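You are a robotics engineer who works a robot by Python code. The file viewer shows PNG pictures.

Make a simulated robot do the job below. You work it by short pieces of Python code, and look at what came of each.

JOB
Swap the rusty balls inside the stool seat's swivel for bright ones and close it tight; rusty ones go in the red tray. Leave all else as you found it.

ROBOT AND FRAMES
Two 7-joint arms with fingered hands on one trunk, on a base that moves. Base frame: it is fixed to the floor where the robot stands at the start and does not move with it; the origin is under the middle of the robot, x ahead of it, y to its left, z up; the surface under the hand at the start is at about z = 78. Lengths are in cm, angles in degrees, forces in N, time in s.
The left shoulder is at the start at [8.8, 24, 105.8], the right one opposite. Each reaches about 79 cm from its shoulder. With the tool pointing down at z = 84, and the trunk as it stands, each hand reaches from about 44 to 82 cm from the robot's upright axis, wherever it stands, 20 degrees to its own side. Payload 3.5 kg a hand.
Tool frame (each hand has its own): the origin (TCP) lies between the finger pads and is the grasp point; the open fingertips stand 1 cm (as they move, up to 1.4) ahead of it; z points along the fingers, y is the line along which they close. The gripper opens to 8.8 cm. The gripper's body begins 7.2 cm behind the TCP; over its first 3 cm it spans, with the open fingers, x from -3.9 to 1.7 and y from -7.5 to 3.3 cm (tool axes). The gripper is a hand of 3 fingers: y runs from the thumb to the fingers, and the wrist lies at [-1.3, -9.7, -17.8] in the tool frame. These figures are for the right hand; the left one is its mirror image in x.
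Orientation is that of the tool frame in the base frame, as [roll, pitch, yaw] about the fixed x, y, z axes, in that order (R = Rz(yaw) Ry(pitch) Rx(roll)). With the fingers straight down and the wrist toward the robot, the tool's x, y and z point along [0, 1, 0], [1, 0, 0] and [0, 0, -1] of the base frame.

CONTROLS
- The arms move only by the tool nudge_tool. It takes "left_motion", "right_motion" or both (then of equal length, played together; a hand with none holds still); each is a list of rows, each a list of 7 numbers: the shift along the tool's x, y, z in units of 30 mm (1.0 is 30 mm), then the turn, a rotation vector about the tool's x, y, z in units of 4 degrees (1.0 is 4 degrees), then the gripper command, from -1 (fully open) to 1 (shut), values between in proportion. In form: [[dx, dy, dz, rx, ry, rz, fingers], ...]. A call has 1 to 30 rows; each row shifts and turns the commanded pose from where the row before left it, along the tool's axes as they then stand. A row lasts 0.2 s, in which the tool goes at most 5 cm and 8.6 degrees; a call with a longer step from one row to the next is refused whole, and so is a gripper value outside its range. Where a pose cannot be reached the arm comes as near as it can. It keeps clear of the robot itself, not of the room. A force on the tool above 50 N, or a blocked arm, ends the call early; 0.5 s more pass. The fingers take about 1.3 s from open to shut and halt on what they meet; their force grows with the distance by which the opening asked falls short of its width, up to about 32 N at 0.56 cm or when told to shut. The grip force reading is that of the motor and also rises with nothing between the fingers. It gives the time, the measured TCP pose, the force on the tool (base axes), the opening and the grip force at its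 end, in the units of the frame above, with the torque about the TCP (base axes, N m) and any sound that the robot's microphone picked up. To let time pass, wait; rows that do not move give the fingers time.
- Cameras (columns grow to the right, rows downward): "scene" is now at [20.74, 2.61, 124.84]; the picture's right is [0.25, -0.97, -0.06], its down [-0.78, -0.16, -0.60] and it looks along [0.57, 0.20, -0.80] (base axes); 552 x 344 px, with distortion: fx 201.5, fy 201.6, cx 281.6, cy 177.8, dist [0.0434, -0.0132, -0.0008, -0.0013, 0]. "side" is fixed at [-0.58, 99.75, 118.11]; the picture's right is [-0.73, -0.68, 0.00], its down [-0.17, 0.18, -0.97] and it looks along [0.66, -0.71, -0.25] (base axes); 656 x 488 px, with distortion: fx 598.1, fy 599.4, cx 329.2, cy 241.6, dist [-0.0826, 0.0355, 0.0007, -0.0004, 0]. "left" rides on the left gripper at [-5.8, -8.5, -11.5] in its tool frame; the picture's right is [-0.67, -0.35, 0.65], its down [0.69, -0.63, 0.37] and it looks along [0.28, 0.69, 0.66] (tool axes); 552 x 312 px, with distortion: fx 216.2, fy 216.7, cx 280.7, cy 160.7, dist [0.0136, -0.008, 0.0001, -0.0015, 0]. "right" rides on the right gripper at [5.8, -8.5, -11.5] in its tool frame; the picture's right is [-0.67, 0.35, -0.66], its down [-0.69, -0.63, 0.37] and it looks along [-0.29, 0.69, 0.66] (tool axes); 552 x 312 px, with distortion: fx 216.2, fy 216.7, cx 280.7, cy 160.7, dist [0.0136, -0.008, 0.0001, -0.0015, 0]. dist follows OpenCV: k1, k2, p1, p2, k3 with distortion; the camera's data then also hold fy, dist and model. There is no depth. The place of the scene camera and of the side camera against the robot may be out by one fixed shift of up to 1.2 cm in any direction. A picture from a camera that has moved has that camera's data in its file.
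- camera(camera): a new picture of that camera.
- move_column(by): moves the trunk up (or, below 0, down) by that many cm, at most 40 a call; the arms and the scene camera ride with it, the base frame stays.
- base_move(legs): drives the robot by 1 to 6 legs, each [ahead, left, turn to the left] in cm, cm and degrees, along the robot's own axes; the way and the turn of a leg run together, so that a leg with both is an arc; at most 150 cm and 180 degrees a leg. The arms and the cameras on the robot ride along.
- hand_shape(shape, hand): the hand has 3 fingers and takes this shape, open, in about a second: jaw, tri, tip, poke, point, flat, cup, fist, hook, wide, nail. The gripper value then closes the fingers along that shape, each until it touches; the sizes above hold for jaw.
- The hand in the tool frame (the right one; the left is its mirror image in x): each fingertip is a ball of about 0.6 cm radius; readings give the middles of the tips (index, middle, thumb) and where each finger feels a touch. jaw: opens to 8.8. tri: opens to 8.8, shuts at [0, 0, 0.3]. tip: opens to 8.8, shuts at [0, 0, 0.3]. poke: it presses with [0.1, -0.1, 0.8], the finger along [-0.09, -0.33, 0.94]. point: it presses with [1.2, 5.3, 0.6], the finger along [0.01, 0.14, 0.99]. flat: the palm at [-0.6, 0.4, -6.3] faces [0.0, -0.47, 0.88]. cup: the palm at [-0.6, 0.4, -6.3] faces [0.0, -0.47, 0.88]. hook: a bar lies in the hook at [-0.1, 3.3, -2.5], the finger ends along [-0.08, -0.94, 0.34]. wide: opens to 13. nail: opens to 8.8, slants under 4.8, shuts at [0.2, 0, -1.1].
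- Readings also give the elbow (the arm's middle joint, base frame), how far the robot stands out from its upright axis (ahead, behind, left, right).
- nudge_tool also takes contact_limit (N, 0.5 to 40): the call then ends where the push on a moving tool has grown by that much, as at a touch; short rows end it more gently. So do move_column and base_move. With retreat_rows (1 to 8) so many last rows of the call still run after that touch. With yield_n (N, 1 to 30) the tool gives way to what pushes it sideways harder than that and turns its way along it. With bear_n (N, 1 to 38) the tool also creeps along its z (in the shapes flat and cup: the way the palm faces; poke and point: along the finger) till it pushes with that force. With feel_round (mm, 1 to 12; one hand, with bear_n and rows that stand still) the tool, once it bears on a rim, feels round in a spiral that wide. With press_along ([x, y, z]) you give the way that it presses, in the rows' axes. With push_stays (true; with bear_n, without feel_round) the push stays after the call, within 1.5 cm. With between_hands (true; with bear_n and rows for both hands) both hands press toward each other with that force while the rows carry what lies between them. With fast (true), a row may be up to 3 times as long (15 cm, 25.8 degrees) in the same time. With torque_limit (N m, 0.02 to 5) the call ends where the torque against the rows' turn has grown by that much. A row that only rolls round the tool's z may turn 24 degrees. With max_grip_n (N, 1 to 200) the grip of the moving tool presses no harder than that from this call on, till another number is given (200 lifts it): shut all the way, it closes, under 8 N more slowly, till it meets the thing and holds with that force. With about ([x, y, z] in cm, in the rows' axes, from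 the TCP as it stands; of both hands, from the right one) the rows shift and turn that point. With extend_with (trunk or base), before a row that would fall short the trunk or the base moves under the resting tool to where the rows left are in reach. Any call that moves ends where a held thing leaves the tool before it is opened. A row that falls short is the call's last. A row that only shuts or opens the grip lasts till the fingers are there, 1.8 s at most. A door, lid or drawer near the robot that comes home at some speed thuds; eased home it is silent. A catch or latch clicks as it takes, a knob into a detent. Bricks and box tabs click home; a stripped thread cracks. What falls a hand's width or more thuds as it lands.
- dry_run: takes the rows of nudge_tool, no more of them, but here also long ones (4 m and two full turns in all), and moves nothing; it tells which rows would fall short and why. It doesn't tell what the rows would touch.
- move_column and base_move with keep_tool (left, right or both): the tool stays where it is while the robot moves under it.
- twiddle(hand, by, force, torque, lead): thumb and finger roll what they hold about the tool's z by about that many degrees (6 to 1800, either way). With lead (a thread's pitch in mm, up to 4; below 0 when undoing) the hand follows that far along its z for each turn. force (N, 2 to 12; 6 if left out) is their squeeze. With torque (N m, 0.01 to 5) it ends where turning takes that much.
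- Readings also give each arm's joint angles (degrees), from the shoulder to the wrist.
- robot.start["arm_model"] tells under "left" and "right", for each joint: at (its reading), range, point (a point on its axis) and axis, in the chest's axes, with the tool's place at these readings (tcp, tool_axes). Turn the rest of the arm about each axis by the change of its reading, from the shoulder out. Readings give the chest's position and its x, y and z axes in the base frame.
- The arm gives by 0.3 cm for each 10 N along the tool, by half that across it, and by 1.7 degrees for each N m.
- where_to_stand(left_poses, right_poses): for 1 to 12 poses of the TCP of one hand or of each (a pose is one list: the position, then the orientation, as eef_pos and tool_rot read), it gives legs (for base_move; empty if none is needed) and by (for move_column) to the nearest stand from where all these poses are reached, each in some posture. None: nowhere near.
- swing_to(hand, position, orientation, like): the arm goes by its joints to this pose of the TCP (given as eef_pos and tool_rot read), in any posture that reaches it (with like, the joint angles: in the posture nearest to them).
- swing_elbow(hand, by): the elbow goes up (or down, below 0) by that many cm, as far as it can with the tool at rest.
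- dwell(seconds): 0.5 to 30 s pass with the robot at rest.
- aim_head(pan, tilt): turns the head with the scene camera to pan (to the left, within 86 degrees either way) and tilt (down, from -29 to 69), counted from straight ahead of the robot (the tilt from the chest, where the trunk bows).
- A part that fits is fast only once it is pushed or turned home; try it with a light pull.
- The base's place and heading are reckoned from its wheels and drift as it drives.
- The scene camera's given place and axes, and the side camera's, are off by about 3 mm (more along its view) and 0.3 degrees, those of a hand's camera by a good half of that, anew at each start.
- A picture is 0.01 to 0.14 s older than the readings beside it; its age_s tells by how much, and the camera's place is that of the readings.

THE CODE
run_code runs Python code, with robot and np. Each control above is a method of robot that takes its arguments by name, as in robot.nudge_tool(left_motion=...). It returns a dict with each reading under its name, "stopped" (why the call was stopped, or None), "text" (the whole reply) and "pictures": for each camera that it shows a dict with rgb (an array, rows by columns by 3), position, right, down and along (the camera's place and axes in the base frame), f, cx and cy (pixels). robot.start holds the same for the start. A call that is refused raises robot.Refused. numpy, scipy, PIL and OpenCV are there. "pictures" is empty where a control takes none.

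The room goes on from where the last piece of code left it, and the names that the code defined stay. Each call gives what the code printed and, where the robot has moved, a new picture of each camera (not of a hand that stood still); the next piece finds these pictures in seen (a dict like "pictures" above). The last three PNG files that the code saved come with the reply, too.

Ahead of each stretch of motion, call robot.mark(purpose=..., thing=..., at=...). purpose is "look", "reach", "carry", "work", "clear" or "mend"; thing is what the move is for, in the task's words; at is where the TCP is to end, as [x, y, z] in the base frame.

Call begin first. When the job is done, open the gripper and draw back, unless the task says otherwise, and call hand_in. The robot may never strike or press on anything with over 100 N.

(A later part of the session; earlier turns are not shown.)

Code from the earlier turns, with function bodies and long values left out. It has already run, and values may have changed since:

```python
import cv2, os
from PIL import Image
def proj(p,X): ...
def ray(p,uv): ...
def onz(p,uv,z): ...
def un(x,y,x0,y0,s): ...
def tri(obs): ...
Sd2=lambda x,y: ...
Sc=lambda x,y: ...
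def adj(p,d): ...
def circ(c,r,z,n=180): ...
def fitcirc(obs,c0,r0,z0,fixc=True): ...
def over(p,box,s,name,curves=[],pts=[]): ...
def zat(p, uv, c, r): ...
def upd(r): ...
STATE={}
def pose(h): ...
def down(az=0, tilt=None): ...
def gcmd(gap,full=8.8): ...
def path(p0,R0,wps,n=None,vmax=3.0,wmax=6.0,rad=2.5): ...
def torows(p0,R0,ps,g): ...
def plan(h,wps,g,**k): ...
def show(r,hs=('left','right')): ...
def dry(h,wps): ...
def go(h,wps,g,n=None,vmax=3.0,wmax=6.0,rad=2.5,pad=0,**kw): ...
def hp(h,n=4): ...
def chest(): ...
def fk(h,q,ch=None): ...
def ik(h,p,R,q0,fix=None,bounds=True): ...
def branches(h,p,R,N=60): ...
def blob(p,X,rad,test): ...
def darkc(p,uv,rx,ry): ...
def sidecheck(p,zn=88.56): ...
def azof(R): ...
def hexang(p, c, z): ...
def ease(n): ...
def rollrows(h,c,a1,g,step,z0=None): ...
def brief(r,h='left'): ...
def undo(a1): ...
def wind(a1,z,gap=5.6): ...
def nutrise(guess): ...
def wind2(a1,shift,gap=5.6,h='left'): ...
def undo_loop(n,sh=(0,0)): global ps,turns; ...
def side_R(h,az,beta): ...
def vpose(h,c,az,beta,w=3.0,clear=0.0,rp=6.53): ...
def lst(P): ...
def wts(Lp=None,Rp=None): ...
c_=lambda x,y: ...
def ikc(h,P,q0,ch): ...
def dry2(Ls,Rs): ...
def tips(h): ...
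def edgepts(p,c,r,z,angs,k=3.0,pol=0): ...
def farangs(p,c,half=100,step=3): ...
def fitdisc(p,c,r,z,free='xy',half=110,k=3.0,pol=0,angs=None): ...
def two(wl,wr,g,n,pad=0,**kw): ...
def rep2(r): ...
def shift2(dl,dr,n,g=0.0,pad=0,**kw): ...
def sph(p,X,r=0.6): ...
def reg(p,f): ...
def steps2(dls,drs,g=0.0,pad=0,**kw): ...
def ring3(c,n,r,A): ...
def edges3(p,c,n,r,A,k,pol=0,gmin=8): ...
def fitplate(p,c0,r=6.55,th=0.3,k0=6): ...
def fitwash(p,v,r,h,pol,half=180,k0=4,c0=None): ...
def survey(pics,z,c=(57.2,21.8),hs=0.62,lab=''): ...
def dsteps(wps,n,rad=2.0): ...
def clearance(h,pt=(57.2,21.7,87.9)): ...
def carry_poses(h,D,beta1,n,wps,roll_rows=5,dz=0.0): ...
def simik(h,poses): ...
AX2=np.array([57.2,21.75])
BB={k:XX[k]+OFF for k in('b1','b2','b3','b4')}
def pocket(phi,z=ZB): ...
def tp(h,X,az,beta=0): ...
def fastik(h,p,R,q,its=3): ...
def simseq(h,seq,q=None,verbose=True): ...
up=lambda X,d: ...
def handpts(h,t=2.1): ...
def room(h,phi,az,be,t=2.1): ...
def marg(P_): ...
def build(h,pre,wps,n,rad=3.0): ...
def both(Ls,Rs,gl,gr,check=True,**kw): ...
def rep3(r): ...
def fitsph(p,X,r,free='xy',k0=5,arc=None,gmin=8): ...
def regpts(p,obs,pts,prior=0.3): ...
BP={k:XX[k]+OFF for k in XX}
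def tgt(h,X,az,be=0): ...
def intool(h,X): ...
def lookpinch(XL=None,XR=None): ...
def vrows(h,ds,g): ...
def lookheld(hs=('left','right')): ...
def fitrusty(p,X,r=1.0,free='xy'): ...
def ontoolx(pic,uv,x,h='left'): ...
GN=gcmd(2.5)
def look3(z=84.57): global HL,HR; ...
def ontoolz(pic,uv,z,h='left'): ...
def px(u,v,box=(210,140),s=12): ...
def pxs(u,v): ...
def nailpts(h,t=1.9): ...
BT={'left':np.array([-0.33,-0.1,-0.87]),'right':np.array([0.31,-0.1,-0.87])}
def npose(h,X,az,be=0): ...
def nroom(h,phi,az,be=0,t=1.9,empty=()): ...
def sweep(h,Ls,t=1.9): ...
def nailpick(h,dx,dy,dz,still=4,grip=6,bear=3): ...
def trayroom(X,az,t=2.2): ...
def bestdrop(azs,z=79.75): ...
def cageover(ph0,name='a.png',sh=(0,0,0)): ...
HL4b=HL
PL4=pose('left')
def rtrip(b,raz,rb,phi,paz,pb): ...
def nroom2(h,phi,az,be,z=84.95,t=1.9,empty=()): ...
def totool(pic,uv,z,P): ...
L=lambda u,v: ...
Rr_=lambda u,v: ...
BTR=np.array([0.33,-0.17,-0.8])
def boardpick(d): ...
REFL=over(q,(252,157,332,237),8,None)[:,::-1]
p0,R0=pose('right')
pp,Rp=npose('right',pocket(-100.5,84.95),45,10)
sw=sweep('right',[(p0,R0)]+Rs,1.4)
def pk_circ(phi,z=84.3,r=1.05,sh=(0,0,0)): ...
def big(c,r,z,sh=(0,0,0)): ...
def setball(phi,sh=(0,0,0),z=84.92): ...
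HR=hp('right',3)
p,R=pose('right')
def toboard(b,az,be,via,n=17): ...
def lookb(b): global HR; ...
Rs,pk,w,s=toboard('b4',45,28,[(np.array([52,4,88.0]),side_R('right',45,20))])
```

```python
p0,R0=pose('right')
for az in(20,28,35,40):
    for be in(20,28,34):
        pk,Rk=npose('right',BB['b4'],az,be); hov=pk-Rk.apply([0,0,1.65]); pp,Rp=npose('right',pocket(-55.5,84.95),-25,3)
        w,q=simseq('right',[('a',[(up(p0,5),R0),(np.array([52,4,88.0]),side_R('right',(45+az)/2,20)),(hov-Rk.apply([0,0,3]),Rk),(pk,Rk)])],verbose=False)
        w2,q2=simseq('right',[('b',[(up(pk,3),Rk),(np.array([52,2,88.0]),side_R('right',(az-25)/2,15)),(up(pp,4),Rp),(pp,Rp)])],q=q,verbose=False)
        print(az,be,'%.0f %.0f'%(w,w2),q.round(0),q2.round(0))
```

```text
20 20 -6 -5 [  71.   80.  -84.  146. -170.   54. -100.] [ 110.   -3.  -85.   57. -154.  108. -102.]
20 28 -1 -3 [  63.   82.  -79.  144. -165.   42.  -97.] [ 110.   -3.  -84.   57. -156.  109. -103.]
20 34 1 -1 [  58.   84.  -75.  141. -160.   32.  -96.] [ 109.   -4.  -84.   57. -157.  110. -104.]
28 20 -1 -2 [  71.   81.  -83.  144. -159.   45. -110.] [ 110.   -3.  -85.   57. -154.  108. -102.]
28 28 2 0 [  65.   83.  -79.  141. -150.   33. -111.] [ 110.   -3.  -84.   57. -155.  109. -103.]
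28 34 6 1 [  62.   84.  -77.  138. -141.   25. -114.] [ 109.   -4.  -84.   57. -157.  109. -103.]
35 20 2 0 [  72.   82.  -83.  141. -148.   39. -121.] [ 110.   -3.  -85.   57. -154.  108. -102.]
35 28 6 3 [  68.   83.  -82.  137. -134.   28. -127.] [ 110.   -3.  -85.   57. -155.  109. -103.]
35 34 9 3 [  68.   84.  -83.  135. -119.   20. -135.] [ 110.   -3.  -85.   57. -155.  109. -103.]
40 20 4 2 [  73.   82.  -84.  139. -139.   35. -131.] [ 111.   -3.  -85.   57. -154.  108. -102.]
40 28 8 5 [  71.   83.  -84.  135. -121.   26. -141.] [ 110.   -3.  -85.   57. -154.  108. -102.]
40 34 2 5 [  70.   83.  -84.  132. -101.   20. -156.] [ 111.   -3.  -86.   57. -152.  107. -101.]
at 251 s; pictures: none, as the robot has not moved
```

```python
Rs,pk,w,s=toboard('b4',40.5,29,[(np.array([52.5,4,87.5]),side_R('right',42,20))])
if w>4 and s>0.4:
    robot.mark(purpose='reach',thing='bright ball',at=[float(x) for x in pk])
    r=both([],Rs,None,GN)
    if r: d=lookb('b4'); print(STATE['right_joint angles'])
```

```text
b4       [  74.   85.  -84.  135. -109.   24. -150.] margin 9 (j4) elbow [ 32. -50. 108.] low 108
[0.9, 1.0, 1.3, 2.1, 3.6, 4.0, 4.5, 5.2, 5.2, 5.5, 6.5, 8.3, 9.0, 9.0, 9.0, 9.0, 9.0, 9.0]
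t 254.7 None
  left [64.87, 52.02, 91.25] az 25 F [0.9, 0.6, -0.3] gap 2.86 grip 0.0 tips [[-0.14, 2.08, -0.96], [-0.15, -2.06, -1.06]] touch None
  right [43.85, -13.03, 80.55] az 40 F [-0.3, 0.9, 0.3] gap 2.38 grip 0.1 tips [[0.24, 1.78, -1.08], [0.07, -1.87, -1.12]] touch None
[ 43.426 -12.975  80.123   0.98 ] 0.4 shift [-0.259 -0.118  1.326]
[73.3, 85.6, -83.7, 135.8, -110.8, 24.6, -148.6]
at 255 s; pictures: scene, right, side, a.png
```

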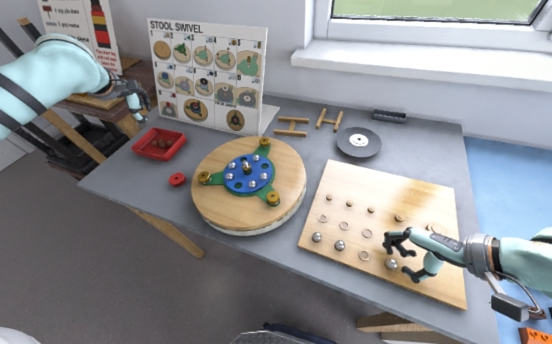

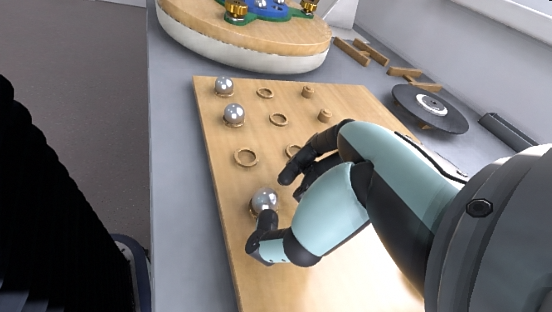

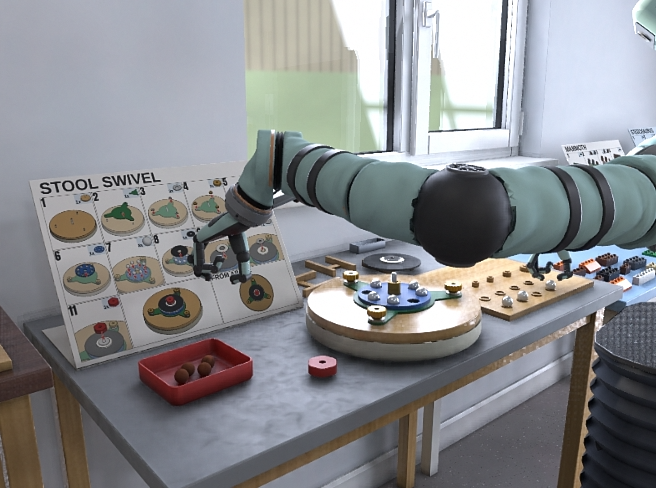

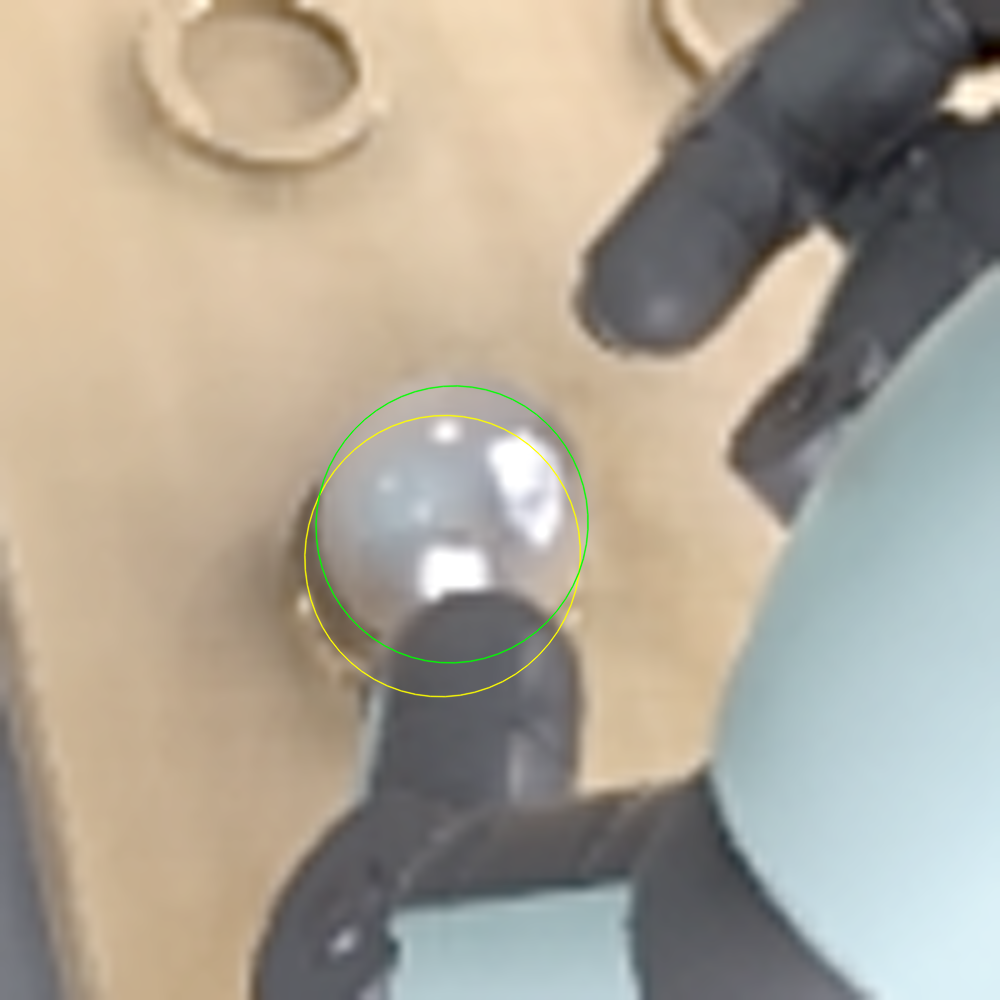

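```python
def ringc(p,X,r=1.13,name=None):
    """ring centre pixel by matching the dark inner wall + outer edge: returns fitted xy at given z"""
    im=cv2.GaussianBlur(p['rgb'].astype(np.float32).mean(2),(0,0),0.6)
    return im
HRb4=HR
c=over(HR,(200,70,340,230),7,'a.png',[big(BP[k],1.15,79.55,[0.04,-0.12,-0.126]) for k in('r1','r2','r3')]+[big(BB['b3'],1.15,79.55,[0.04,-0.12,-0.126])]+[sph(HR,BB[k]+[0.04,-0.12,-0.126],.98) for k in('b1','b2','b4')])
for b in('b1','b2'):
    w,m=fitsph(HR,BB[b]+[0.04,-0.12,-0.126],0.98,'xy',k0=2.5,arc=(0,-1,-0.3)); print(b,w,m,w[:3]-BB[b],proj(HR,w[:3]))
p,R=pose('right'); X=onz(HR,np.array([264.7,200.8]),80.123); print(X-BB['b4'],R.inv().apply(X-p)-BTR)
```

```text
b1 [45.469  2.006 80.134  0.98 ] 0.43 [-0.12  -0.167 -0.126] [[223.124  86.002]]
b2 [44.804 -2.968 80.121  0.98 ] 0.33 [-0.081 -0.207 -0.126] [[233.205 115.03 ]]
[ 0.069 -0.046 -0.126] [-0.185  0.221  1.367]
at 255 s; pictures: a.png
```

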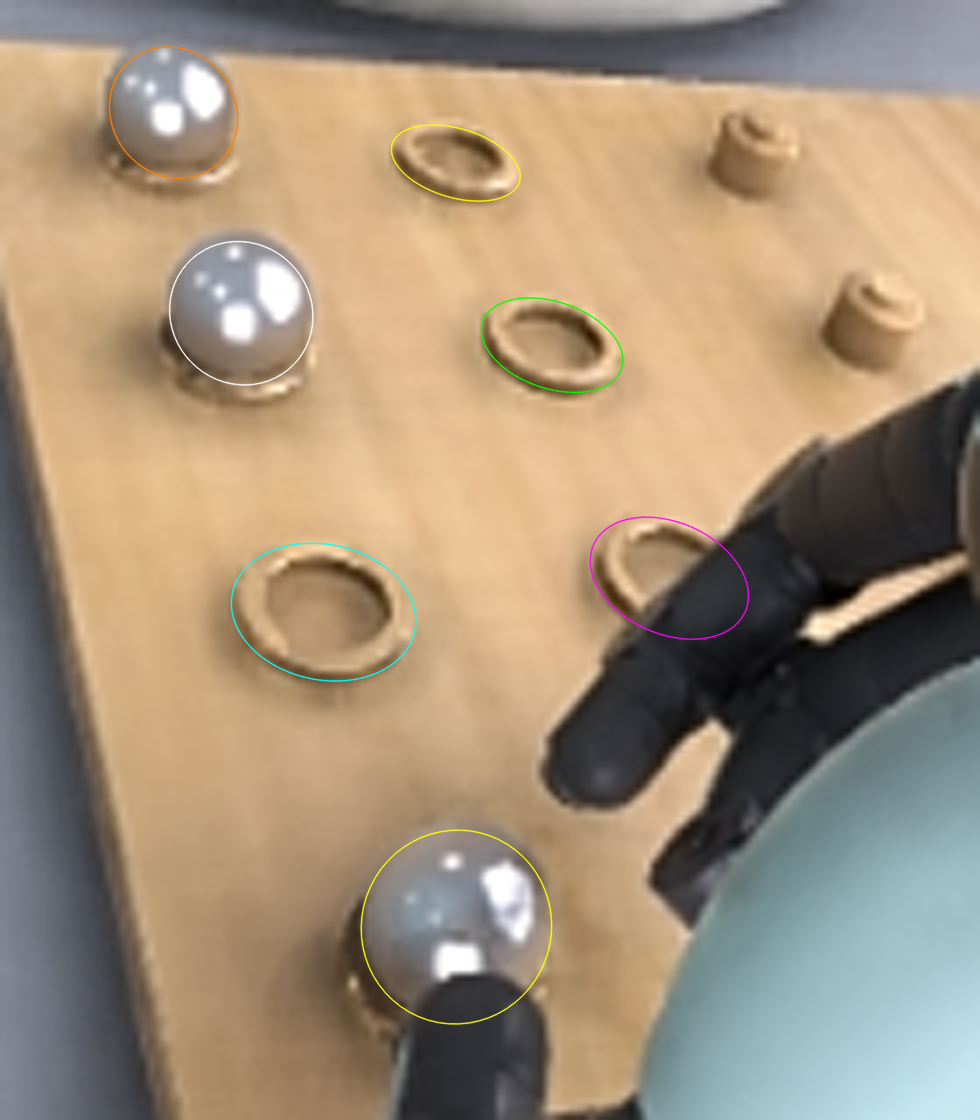

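```python
d=np.array([-0.16,0.18,1.3]); p,R=pose('right')
robot.mark(purpose='reach',thing='bright ball',at=[float(x) for x in p+R.apply(d)])
r=boardpick(d)
def heldpic():
    global HR
    HR=hp('right',3); p,R=pose('right')
    q=dict(HR); q['rgb']=np.clip((HR['rgb']/255.)**0.6*255,0,255).astype(np.uint8)
    c1=over(q,(230,160,310,240),8,None,[sph(HR,p+R.apply(BT['right']),.96)]); Image.fromarray(np.hstack([c1,REFL])).save('a.png')
heldpic()
```

```text
t 257.5 None
  left [64.85, 52.02, 91.29] az 25 F [-0.08, 0.01, -0.13] gap 2.86 grip 0.1 tips [[-0.14, 2.08, -0.96], [-0.15, -2.06, -1.06]] touch None
  right [43.8, -12.52, 79.27] az 40 F [-0.05, -0.07, 0.06] gap 1.38 grip 5.8 tips [[0.18, 1.23, -1.03], [0.17, -1.49, -1.19]] touch [[0.36, 0.82, -0.88], None, [0.35, -1.19, -0.92]]
at 257 s; pictures: scene, right, side, a.png
```

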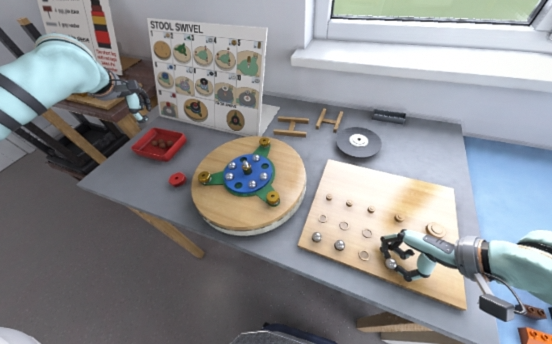

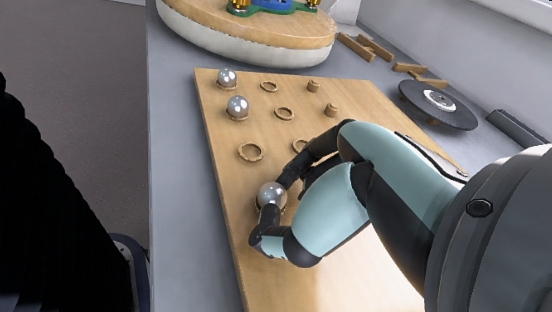

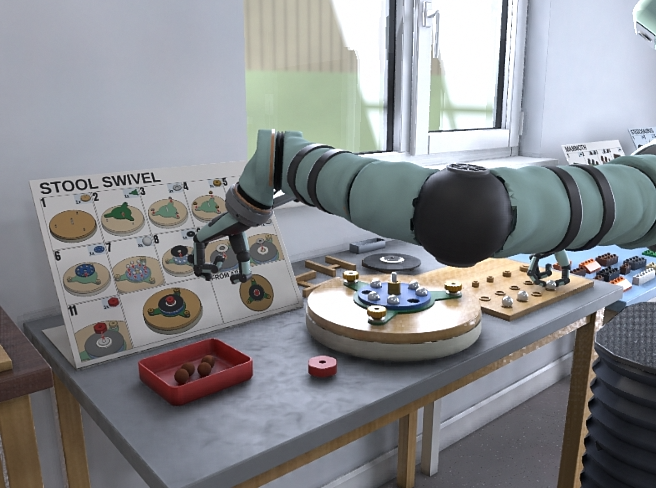

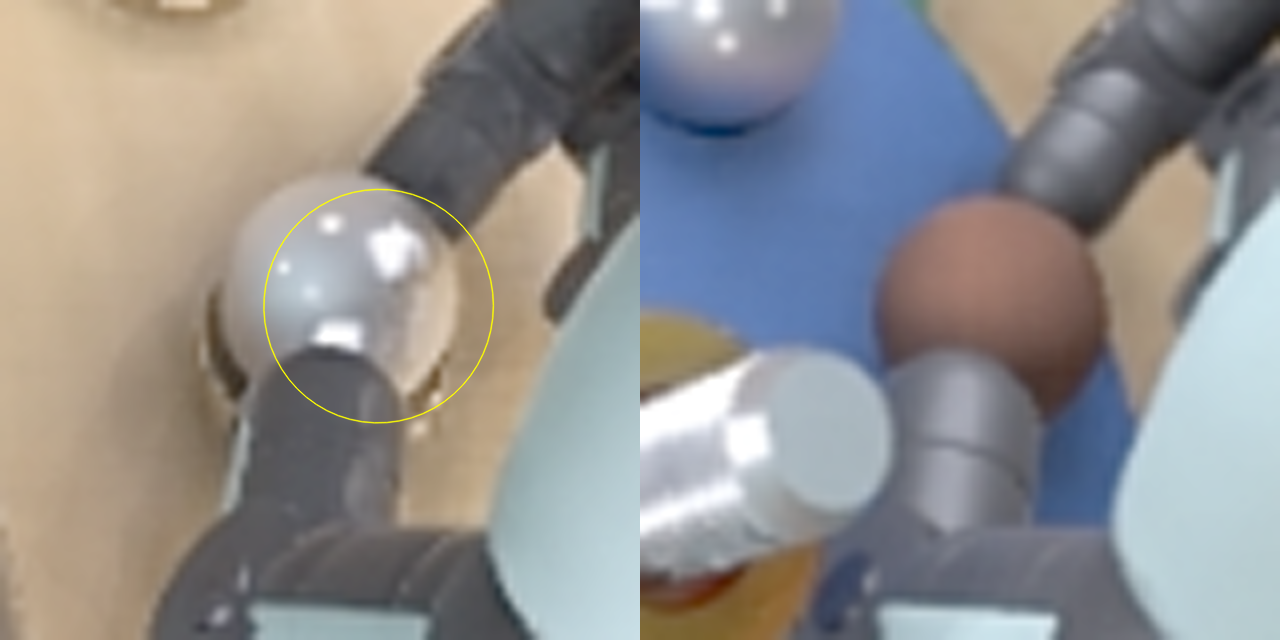

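```python
def tooly(pic,uv,y,P):
    p,R=P; o=R.inv().apply(pic['position']-p); d=R.inv().apply(ray(pic,np.array(uv))); return o+d*(y-o[1])/d[1]
P=pose('right')
print('b4',tooly(HR,(271.75,196.0),-0.25,P)); print('b3',tooly(HR,(275.9,197.1),-0.25,P))
for nm,uv in(('L2',(287.3,195.3)),('L3',(290.3,192.8)),('L4',(287.7,195.1))): print(nm,tooly(HL4b,uv,-0.1,PL4))
print('thumb R',tooly(HR,(230+326/8-.5,160+425/8-.5),-1.65,P),'thumb L',tooly(HL4b,(200+551/6-.5,120+545/6-.5),-1.47,PL4))
print('index R',tooly(HR,(230+412/8-.5,160+200/8-.5),1.1,P),'index L',tooly(HL4b,(200+478/6-.5,120+372/6-.5),1.22,PL4))
```

```text
b4 [ 0.564 -0.25  -0.94 ]
b3 [ 0.364 -0.25  -1.158]
L2 [-0.334 -0.1   -0.952]
L3 [-0.603 -0.1   -0.925]
L4 [-0.36  -0.1   -0.938]
thumb R [ 0.407 -1.65  -1.471] thumb L [-0.325 -1.47  -1.354]
index R [ 0.3    1.1   -0.886] index L [-0.292  1.22  -1.043]
at 257 s; pictures: none, as the robot has not moved
```

```python
p0,R0=pose('right')
BT['right']=np.array([0.5,-0.18,-0.95])
pp,Rp=npose('right',pocket(-55.5,84.95),-24.5,3)
wps=[(p0+[0.8,0.8,3.0],R0),(np.array([54,3,87.5]),side_R('right',15,17)),(up(pp,4.3)+[-0.2,-1.2,0],Rp),(up(pp,2.8),Rp),(up(pp,1.2),Rp)]
w,q=simseq('right',[('carry',wps)])
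Rs=build('right',[[0,0,.5],[0,0,.8]],wps,20,rad=2.5)
sw=sweep('right',[(p0,R0)]+Rs,1.4); print(sw)
def cagepic(extra=()):
    global HR
    HR=hp('right',3); p,R=pose('right')
    over(HR,(150,90,370,290),5,'a.png',[pk_circ(a) for a in(-55.5,34.5,169.5)]+[big(AX2,1.05,86.4)]+[sph(HR,pocket(a,84.57),.96) for a in(-100.5,-145.5,124.5,79.5,-10.5)]+[sph(HR,p+R.apply(BT['right']),.96)]+[sph(HR,pocket(a,84.57),.96) for a in extra])
if w>3 and min(sw)>0.4:
    robot.mark(purpose='carry',thing='bright ball',at=[float(x) for x in pp])
    r=both([],Rs,None,1)
    if r: cagepic()
```

```text
carry    [ 113.   -2.  -87.   59. -150.  107. -101.] margin 9 (j4) elbow [ 44.  -8. 108.] low 105
[9.0, 9.0, 9.0, 9.0, 9.0, 9.0, 9.0, 9.0, 8.3, 7.1, 6.2, 5.6, 5.2, 5.2, 4.3, 3.9, 3.8, 4.1, 4.4, 2.5, 1.2, 1.0]
t 263.0 None
  left [64.86, 52.07, 91.25] az 25 F [-0.2, 0.7, -0.4] gap 2.86 grip 0.1 tips [[-0.14, 2.08, -0.96], [-0.15, -2.06, -1.06]] touch None
  right [59.82, 17.46, 85.37] az -24 F [-0.1, 0.2, -0.6] gap 1.34 grip 6.1 tips [[0.3, 1.09, -0.94], [0.26, -1.52, -1.23]] touch [[0.41, 0.75, -0.8], None, [0.42, -1.11, -0.91]]
at 263 s; pictures: scene, right, side, a.png
```

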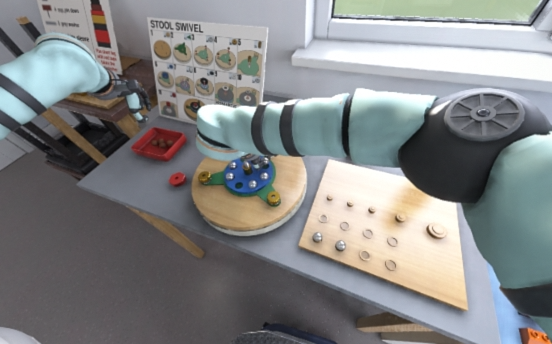

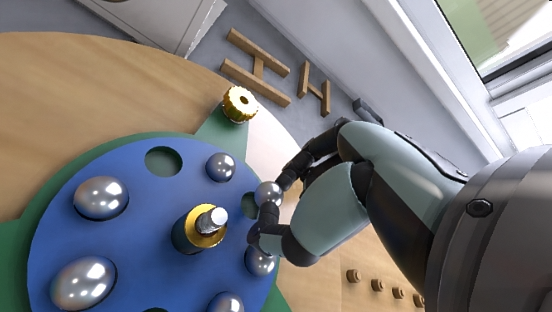

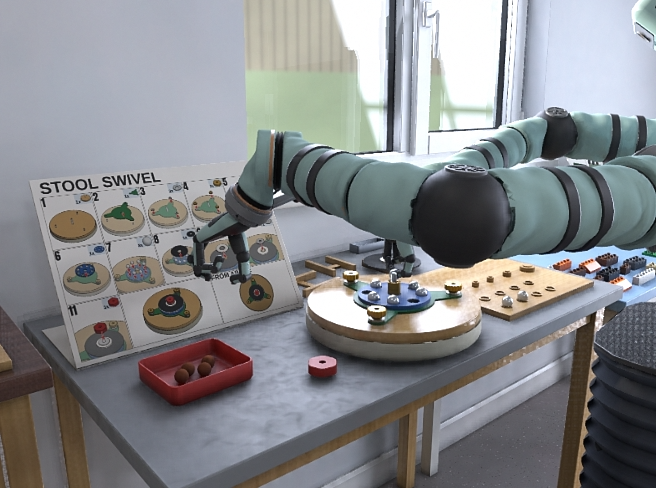

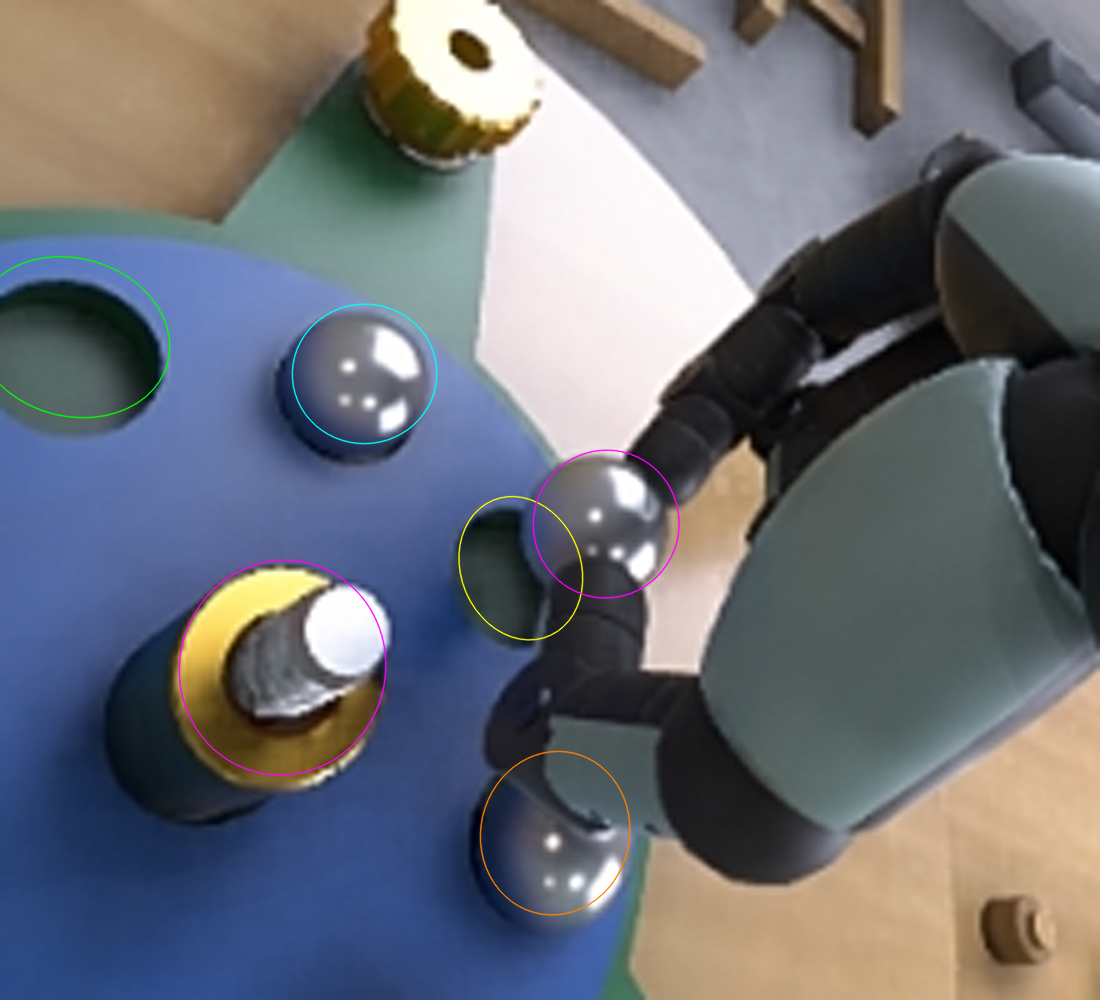

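```python
BT['right']=np.array([0.65,-0.2,-0.92]); p,R=pose('right')
sh=R.apply([0.0,-0.15,0])*[1,1,0]+[0,0,-0.05]
r=setball(-55.5,sh)
cagepic((-55.5,))
```

```text
shift [-0.2  -0.09 -1.45]
t 265.2 None
  left [64.85, 52.01, 91.33] az 25 F [-0.35, 0.1, 0.14] gap 2.86 grip 0.1 tips [[-0.14, 2.08, -0.96], [-0.15, -2.06, -1.06]] touch None
  right [59.58, 17.56, 83.89] az -24 F [-0.06, 0.1, 0.05] gap 2.48 grip 0.1 tips [[0.06, 1.95, -1.02], [0.08, -1.86, -1.09]] touch None
at 265 s; pictures: scene, right, side, a.png
```

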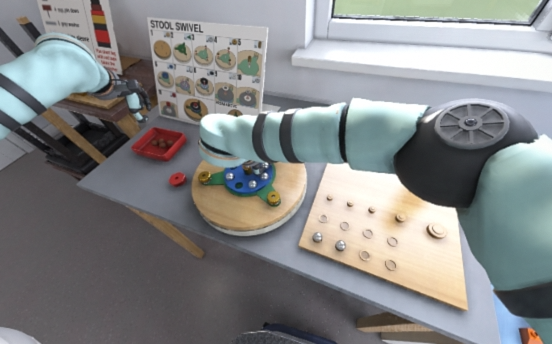

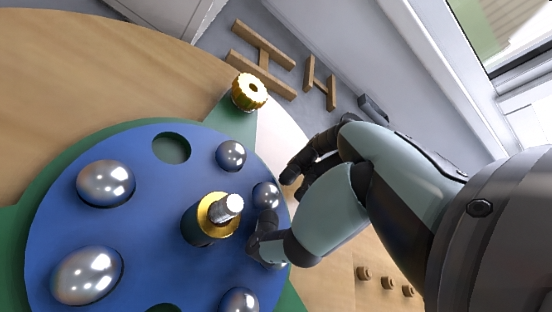

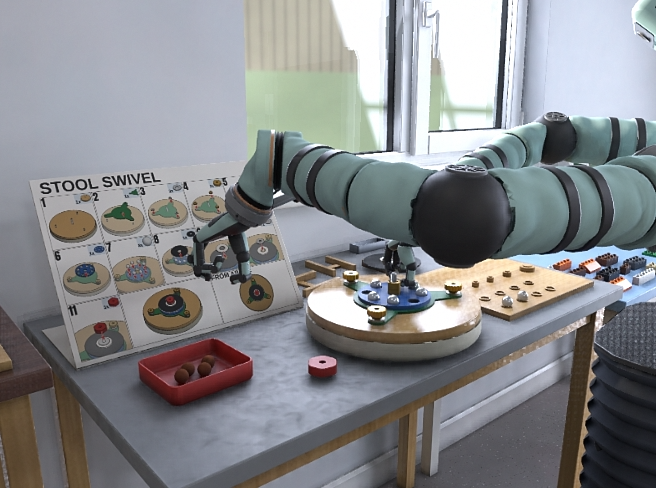

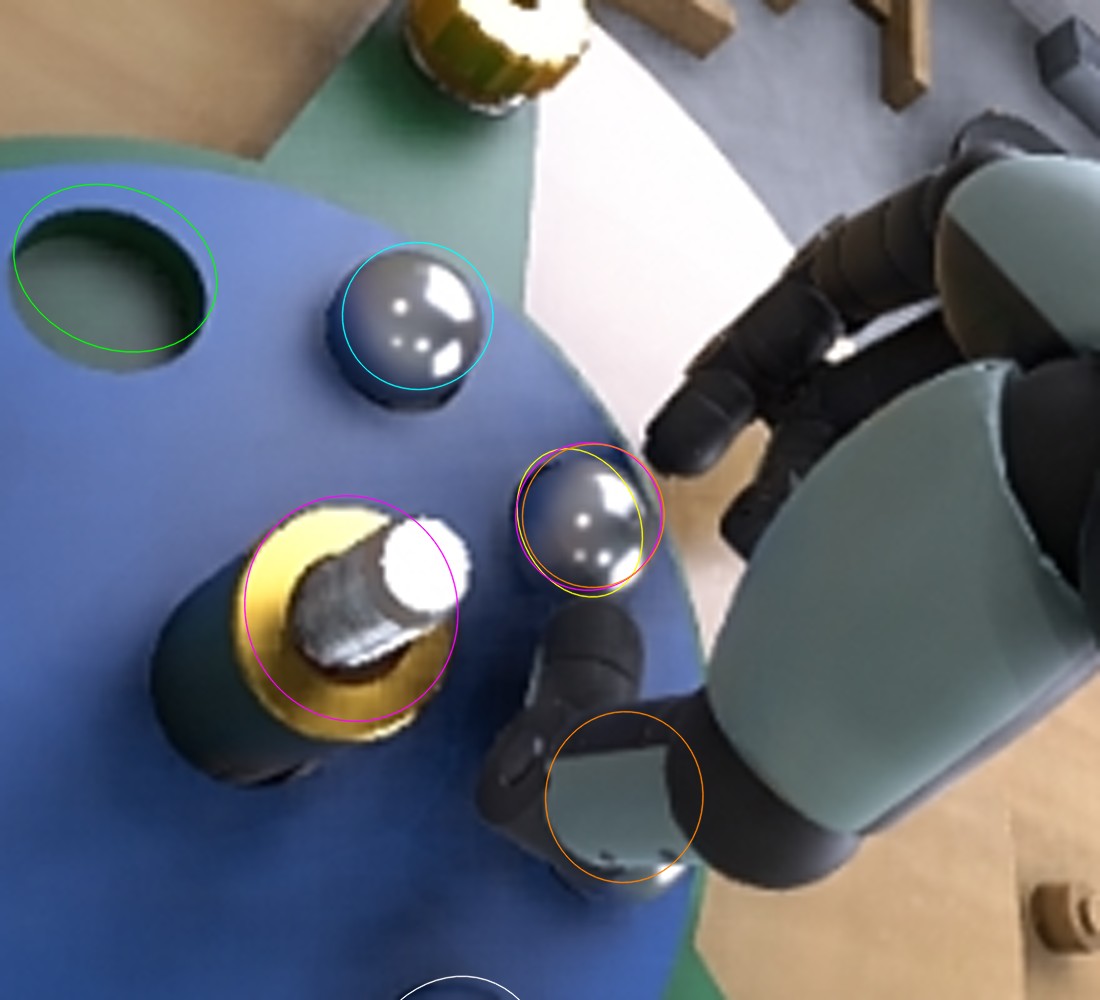

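```python
BT['right']=np.array([0.3,-0.12,-0.93])
Rs,pk,w,s=toboard('b2',46,26,[(np.array([53.5,8,88.0]),side_R('right',12,15))],n=20)
if w>4 and s>0.25:
    robot.mark(purpose='reach',thing='bright ball',at=[float(x) for x in pk])
    r=both([],Rs,None,GN)
    if r: d=lookb('b2'); print(STATE['right_joint angles'])
```

```text
b2       [  88.   64.  -91.  129. -130.   32. -127.] margin 14 (j5) elbow [ 41. -43. 106.] low 106
[0.8, 0.9, 0.9, 1.7, 3.1, 4.6, 4.0, 3.8, 3.7, 3.7, 4.1, 4.7, 4.7, 4.6, 4.6, 5.0, 5.9, 7.2, 8.6, 9.0, 8.8]
t 270.5 None
  left [64.84, 51.99, 91.34] az 25 F [-0.7, 0.6, -0.3] gap 2.86 grip 0.0 tips [[-0.14, 2.08, -0.96], [-0.15, -2.06, -1.06]] touch None
  right [45.42, -3.16, 80.75] az 46 F [0.3, 0.3, 0.3] gap 2.49 grip 0.0 tips [[0.06, 1.95, -1.02], [0.08, -1.86, -1.09]] touch None
[44.903 -2.954 80.121  0.98 ] 0.19 shift [-0.142 -0.047  1.589]
[86.6, 64.6, -89.5, 130.5, -131.4, 33.5, -126.6]
at 271 s; pictures: scene, right, side, a.png
```

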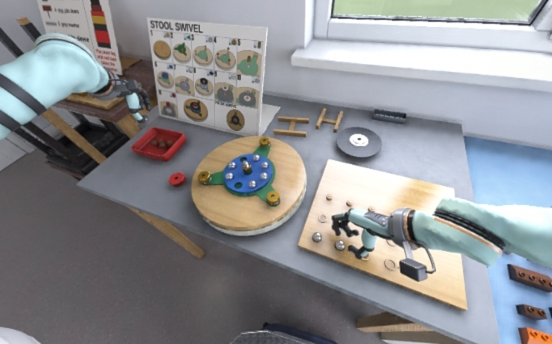

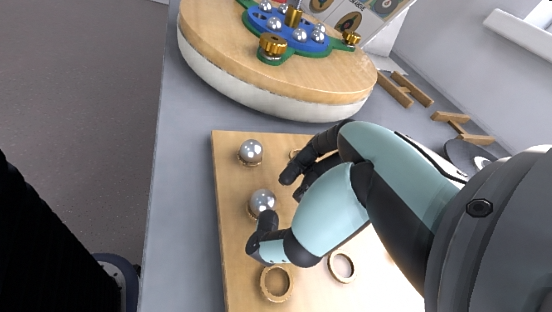

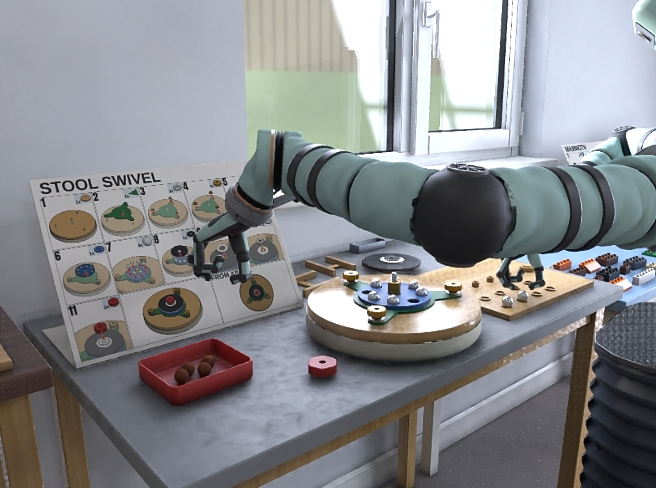

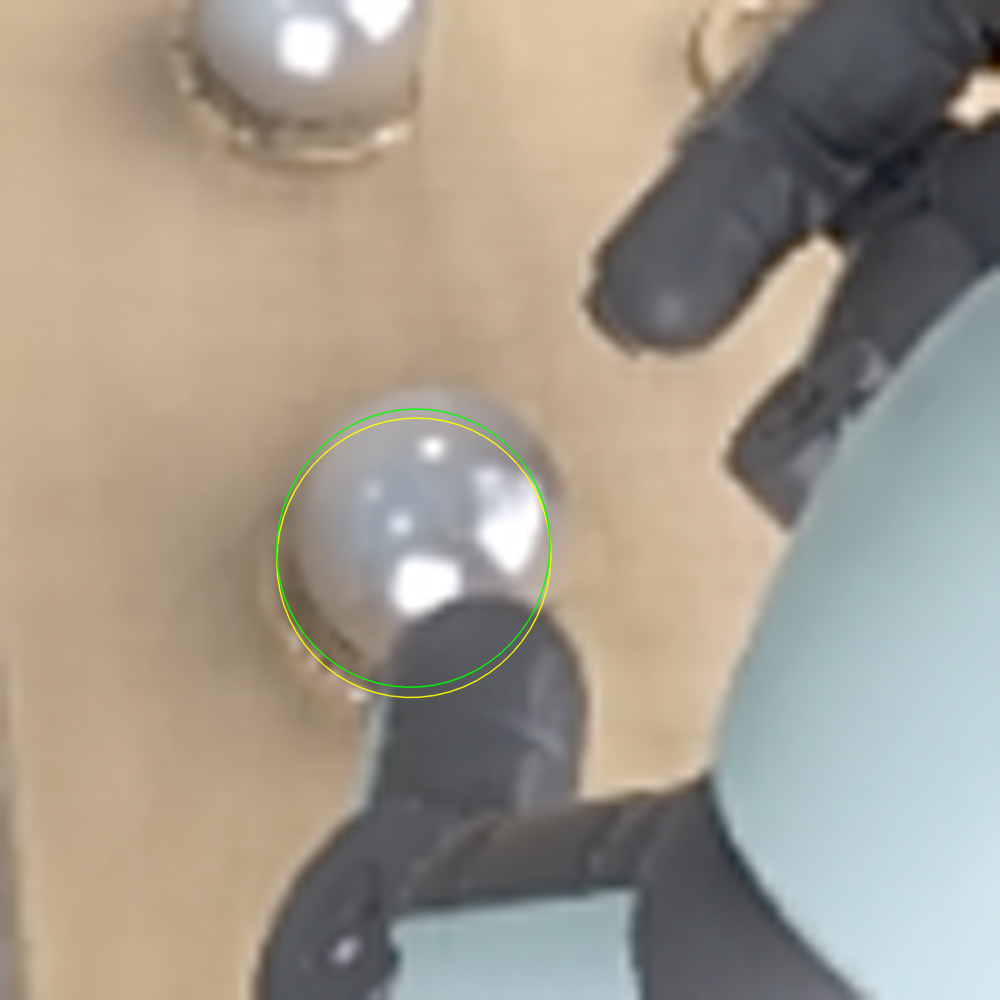

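```python
p,R=pose('right'); X=onz(HR,np.array([262.3,201.9]),80.2); d=R.inv().apply(X-p)-[0.33,-0.2,-0.92]; print(X-BB['b2'],d)
def lowerb(d):
    d=np.array(d,float)
    rows=[np.r_[d*[.6,.6,.35]/3,0,0,0,GN],np.r_[d*[.4,.4,.4]/3,0,0,0,GN],np.r_[d*[0,0,.25]/3,0,0,0,GN]]
    r=upd(robot.nudge_tool(right_motion=[[float(x) for x in w] for w in rows])); rep3(r); return r
robot.mark(purpose='reach',thing='bright ball',at=[float(x) for x in p+R.apply(d)])
r=lowerb(d)
HR=hp('right',4); p,R=pose('right')
q=dict(HR); q['rgb']=np.clip((HR['rgb']/255.)**0.8*255,0,255).astype(np.uint8)
over(q,(230,160,310,240),12,'a.png',[sph(HR,p+R.apply([0.33,-0.2,-0.92]),.97)])
```

```text
[ 0.167 -0.009 -0.047] [-0.087  0.22   1.649]
t 271.4 None
  left [64.85, 52.0, 91.33] az 25 F [0.4, -0.6, 0.1] gap 2.86 grip 0.1 tips [[-0.14, 2.08, -0.96], [-0.15, -2.06, -1.06]] touch None
  right [45.06, -2.6, 79.21] az 46 F [0.7, -1.1, -0.6] gap 2.49 grip 0.0 tips [[0.06, 1.95, -1.02], [0.08, -1.86, -1.09]] touch None
at 271 s; pictures: scene, right, side, a.png
```

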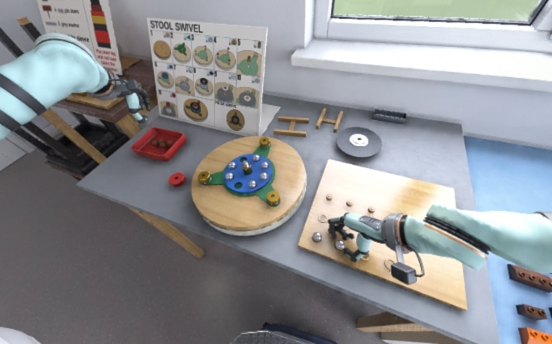

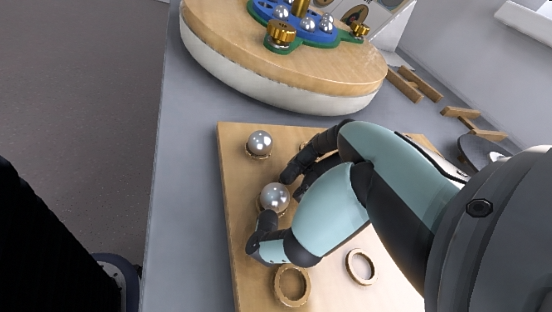

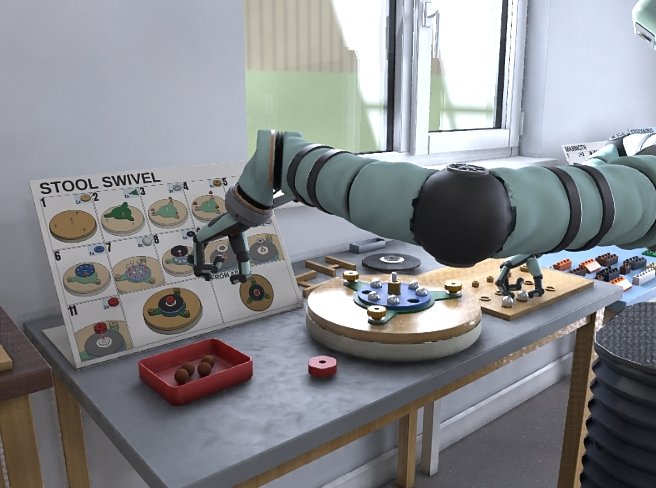

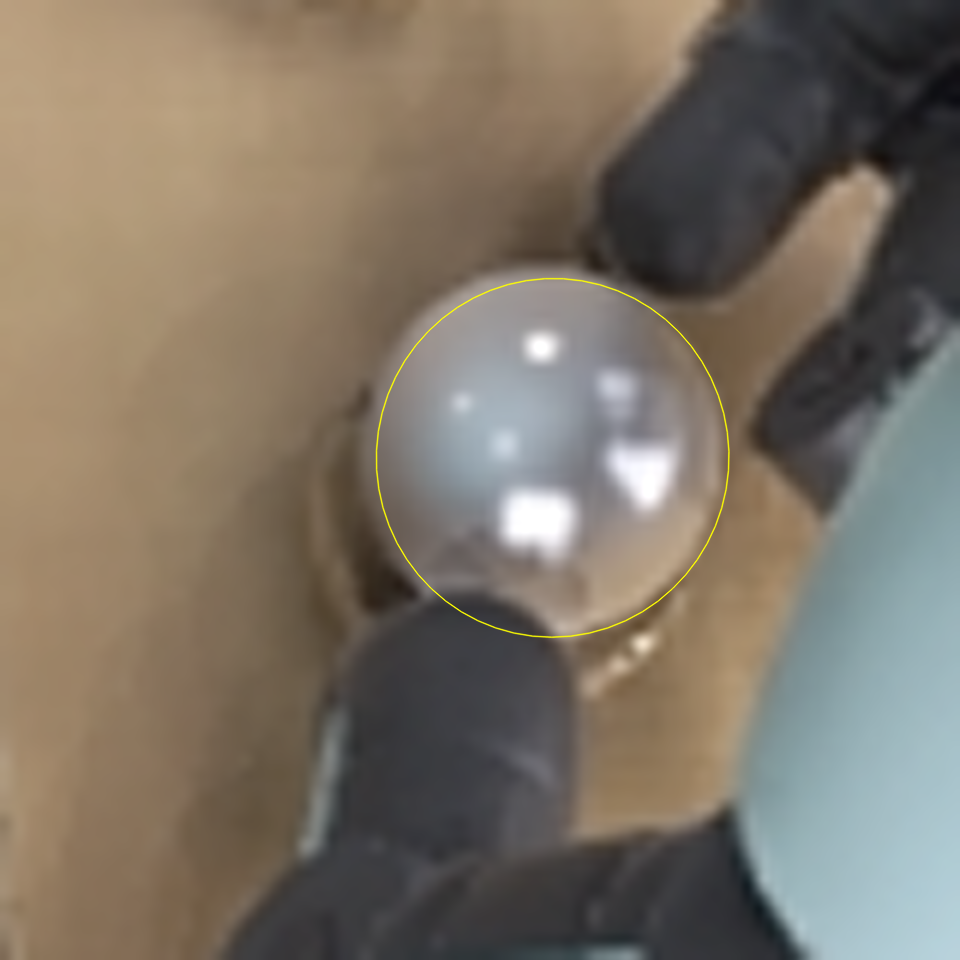

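```python
def shutb(d):
    d=np.array(d,float)
    rows=[np.r_[d/3,0,0,0,GN],[0,0,0,0,0,0,1],[0,0,0,0,0,0,1]] if np.abs(d).max()>0 else [[0,0,0,0,0,0,1]]*2
    r=upd(robot.nudge_tool(right_motion=[[float(x) for x in w] for w in rows],max_grip_n=6)); rep3(r); return r
r=shutb([0.08,0.0,-0.04]); BT['right']=np.array([0.33,-0.22,-0.95]); heldpic()
```

```text
t 273.0 None
  left [64.85, 52.01, 91.33] az 25 F [-0.01, -0.09, 0.08] gap 2.86 grip 0.0 tips [[-0.14, 2.08, -0.96], [-0.15, -2.06, -1.06]] touch None
  right [45.07, -2.6, 79.21] az 46 F [0.27, -0.27, 0.27] gap 1.5 grip 5.9 tips [[0.21, 1.19, -1.05], [0.24, -1.48, -1.17]] touch [[0.33, 0.85, -0.94], None, [0.21, -1.07, -1.11]]
at 273 s; pictures: scene, right, side, a.png
```

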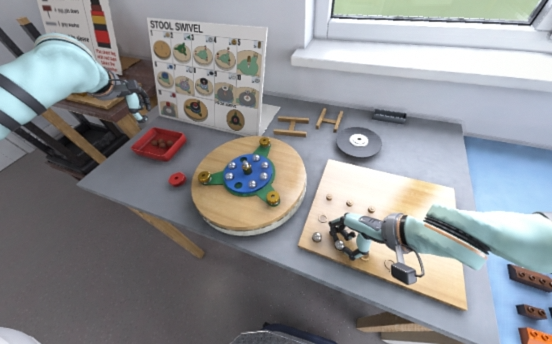

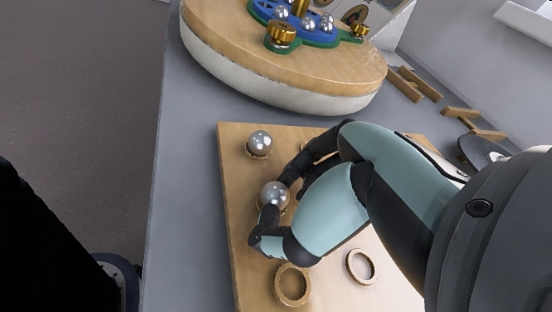

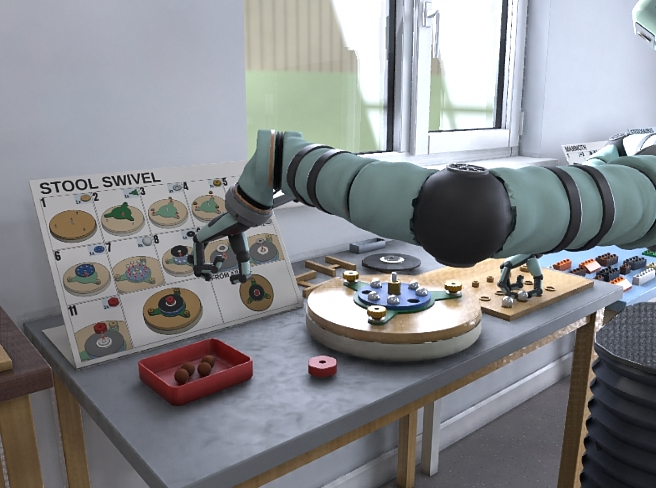

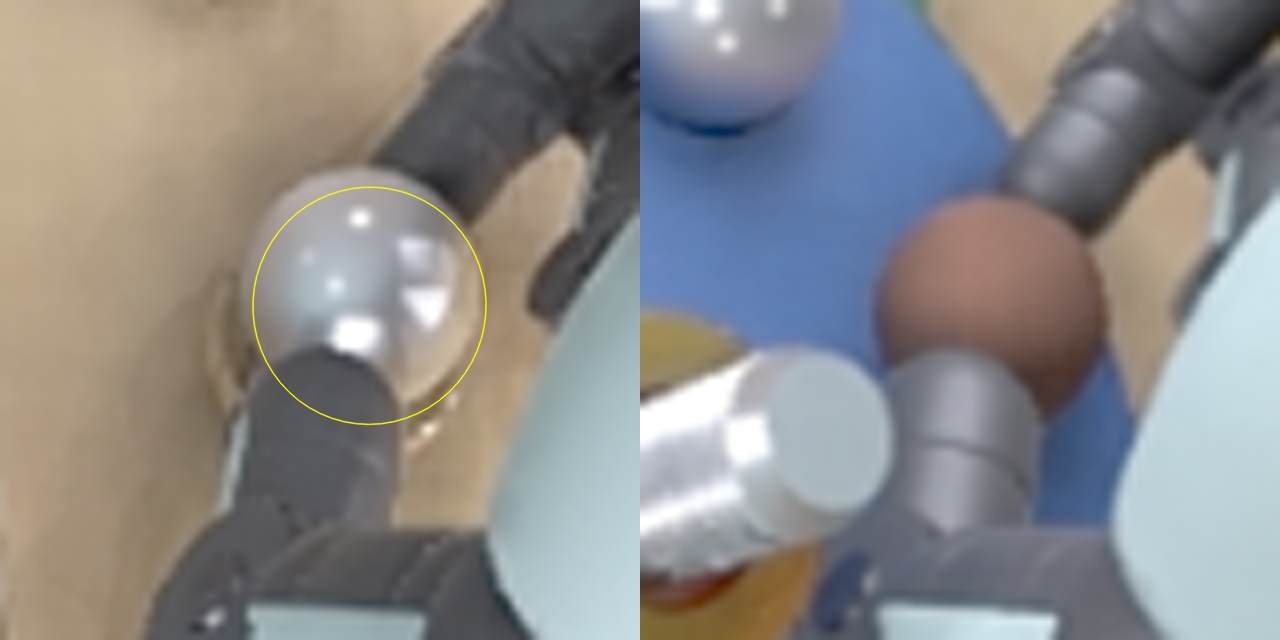

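```python
p0,R0=pose('right')
BT['right']=np.array([0.4,-0.18,-1.08])
pp,Rp=npose('right',pocket(169.5,84.95),28,-1)
wps=[(p0+[0.8,0.8,5.0],R0),(np.array([50,11,88.6]),side_R('right',36,10)),(up(pp,5.2)+[-0.3,-0.3,0],Rp),(up(pp,3.2),Rp),(up(pp,1.3),Rp)]
w,q=simseq('right',[('carry',wps)])
Rs=build('right',[[0,0,.5],[0,0,.8]],wps,18,rad=2.2)
sw=sweep('right',[(p0,R0)]+Rs,1.4); print(sw)
if w>3 and min(sw)>0.4:
    robot.mark(purpose='carry',thing='bright ball',at=[float(x) for x in pp])
    r=both([],Rs,None,1)
    if r: cagepic()
```

```text
carry    [ 117.    5.  -91.   80. -138.   74. -117.] margin 14 (j4) elbow [ 45. -11. 111.] low 105
[8.9, 8.9, 8.8, 8.7, 8.3, 6.9, 5.6, 4.8, 4.3, 3.6, 3.5, 3.6, 3.9, 4.0, 3.9, 2.9, 2.7, 1.7, 0.9, 0.7]
t 277.6 None
  left [64.84, 52.02, 91.33] az 25 F [0.0, 0.3, 0.6] gap 2.86 grip 0.0 tips [[-0.14, 2.08, -0.96], [-0.15, -2.06, -1.06]] touch None
  right [52.87, 22.39, 85.15] az 28 F [0.6, 0.0, -0.6] gap 1.5 grip 6.3 tips [[0.21, 1.19, -1.05], [0.16, -1.46, -1.14]] touch [[0.35, 0.92, -0.97], None, [0.24, -1.11, -1.07]]
at 278 s; pictures: scene, right, side, a.png
```

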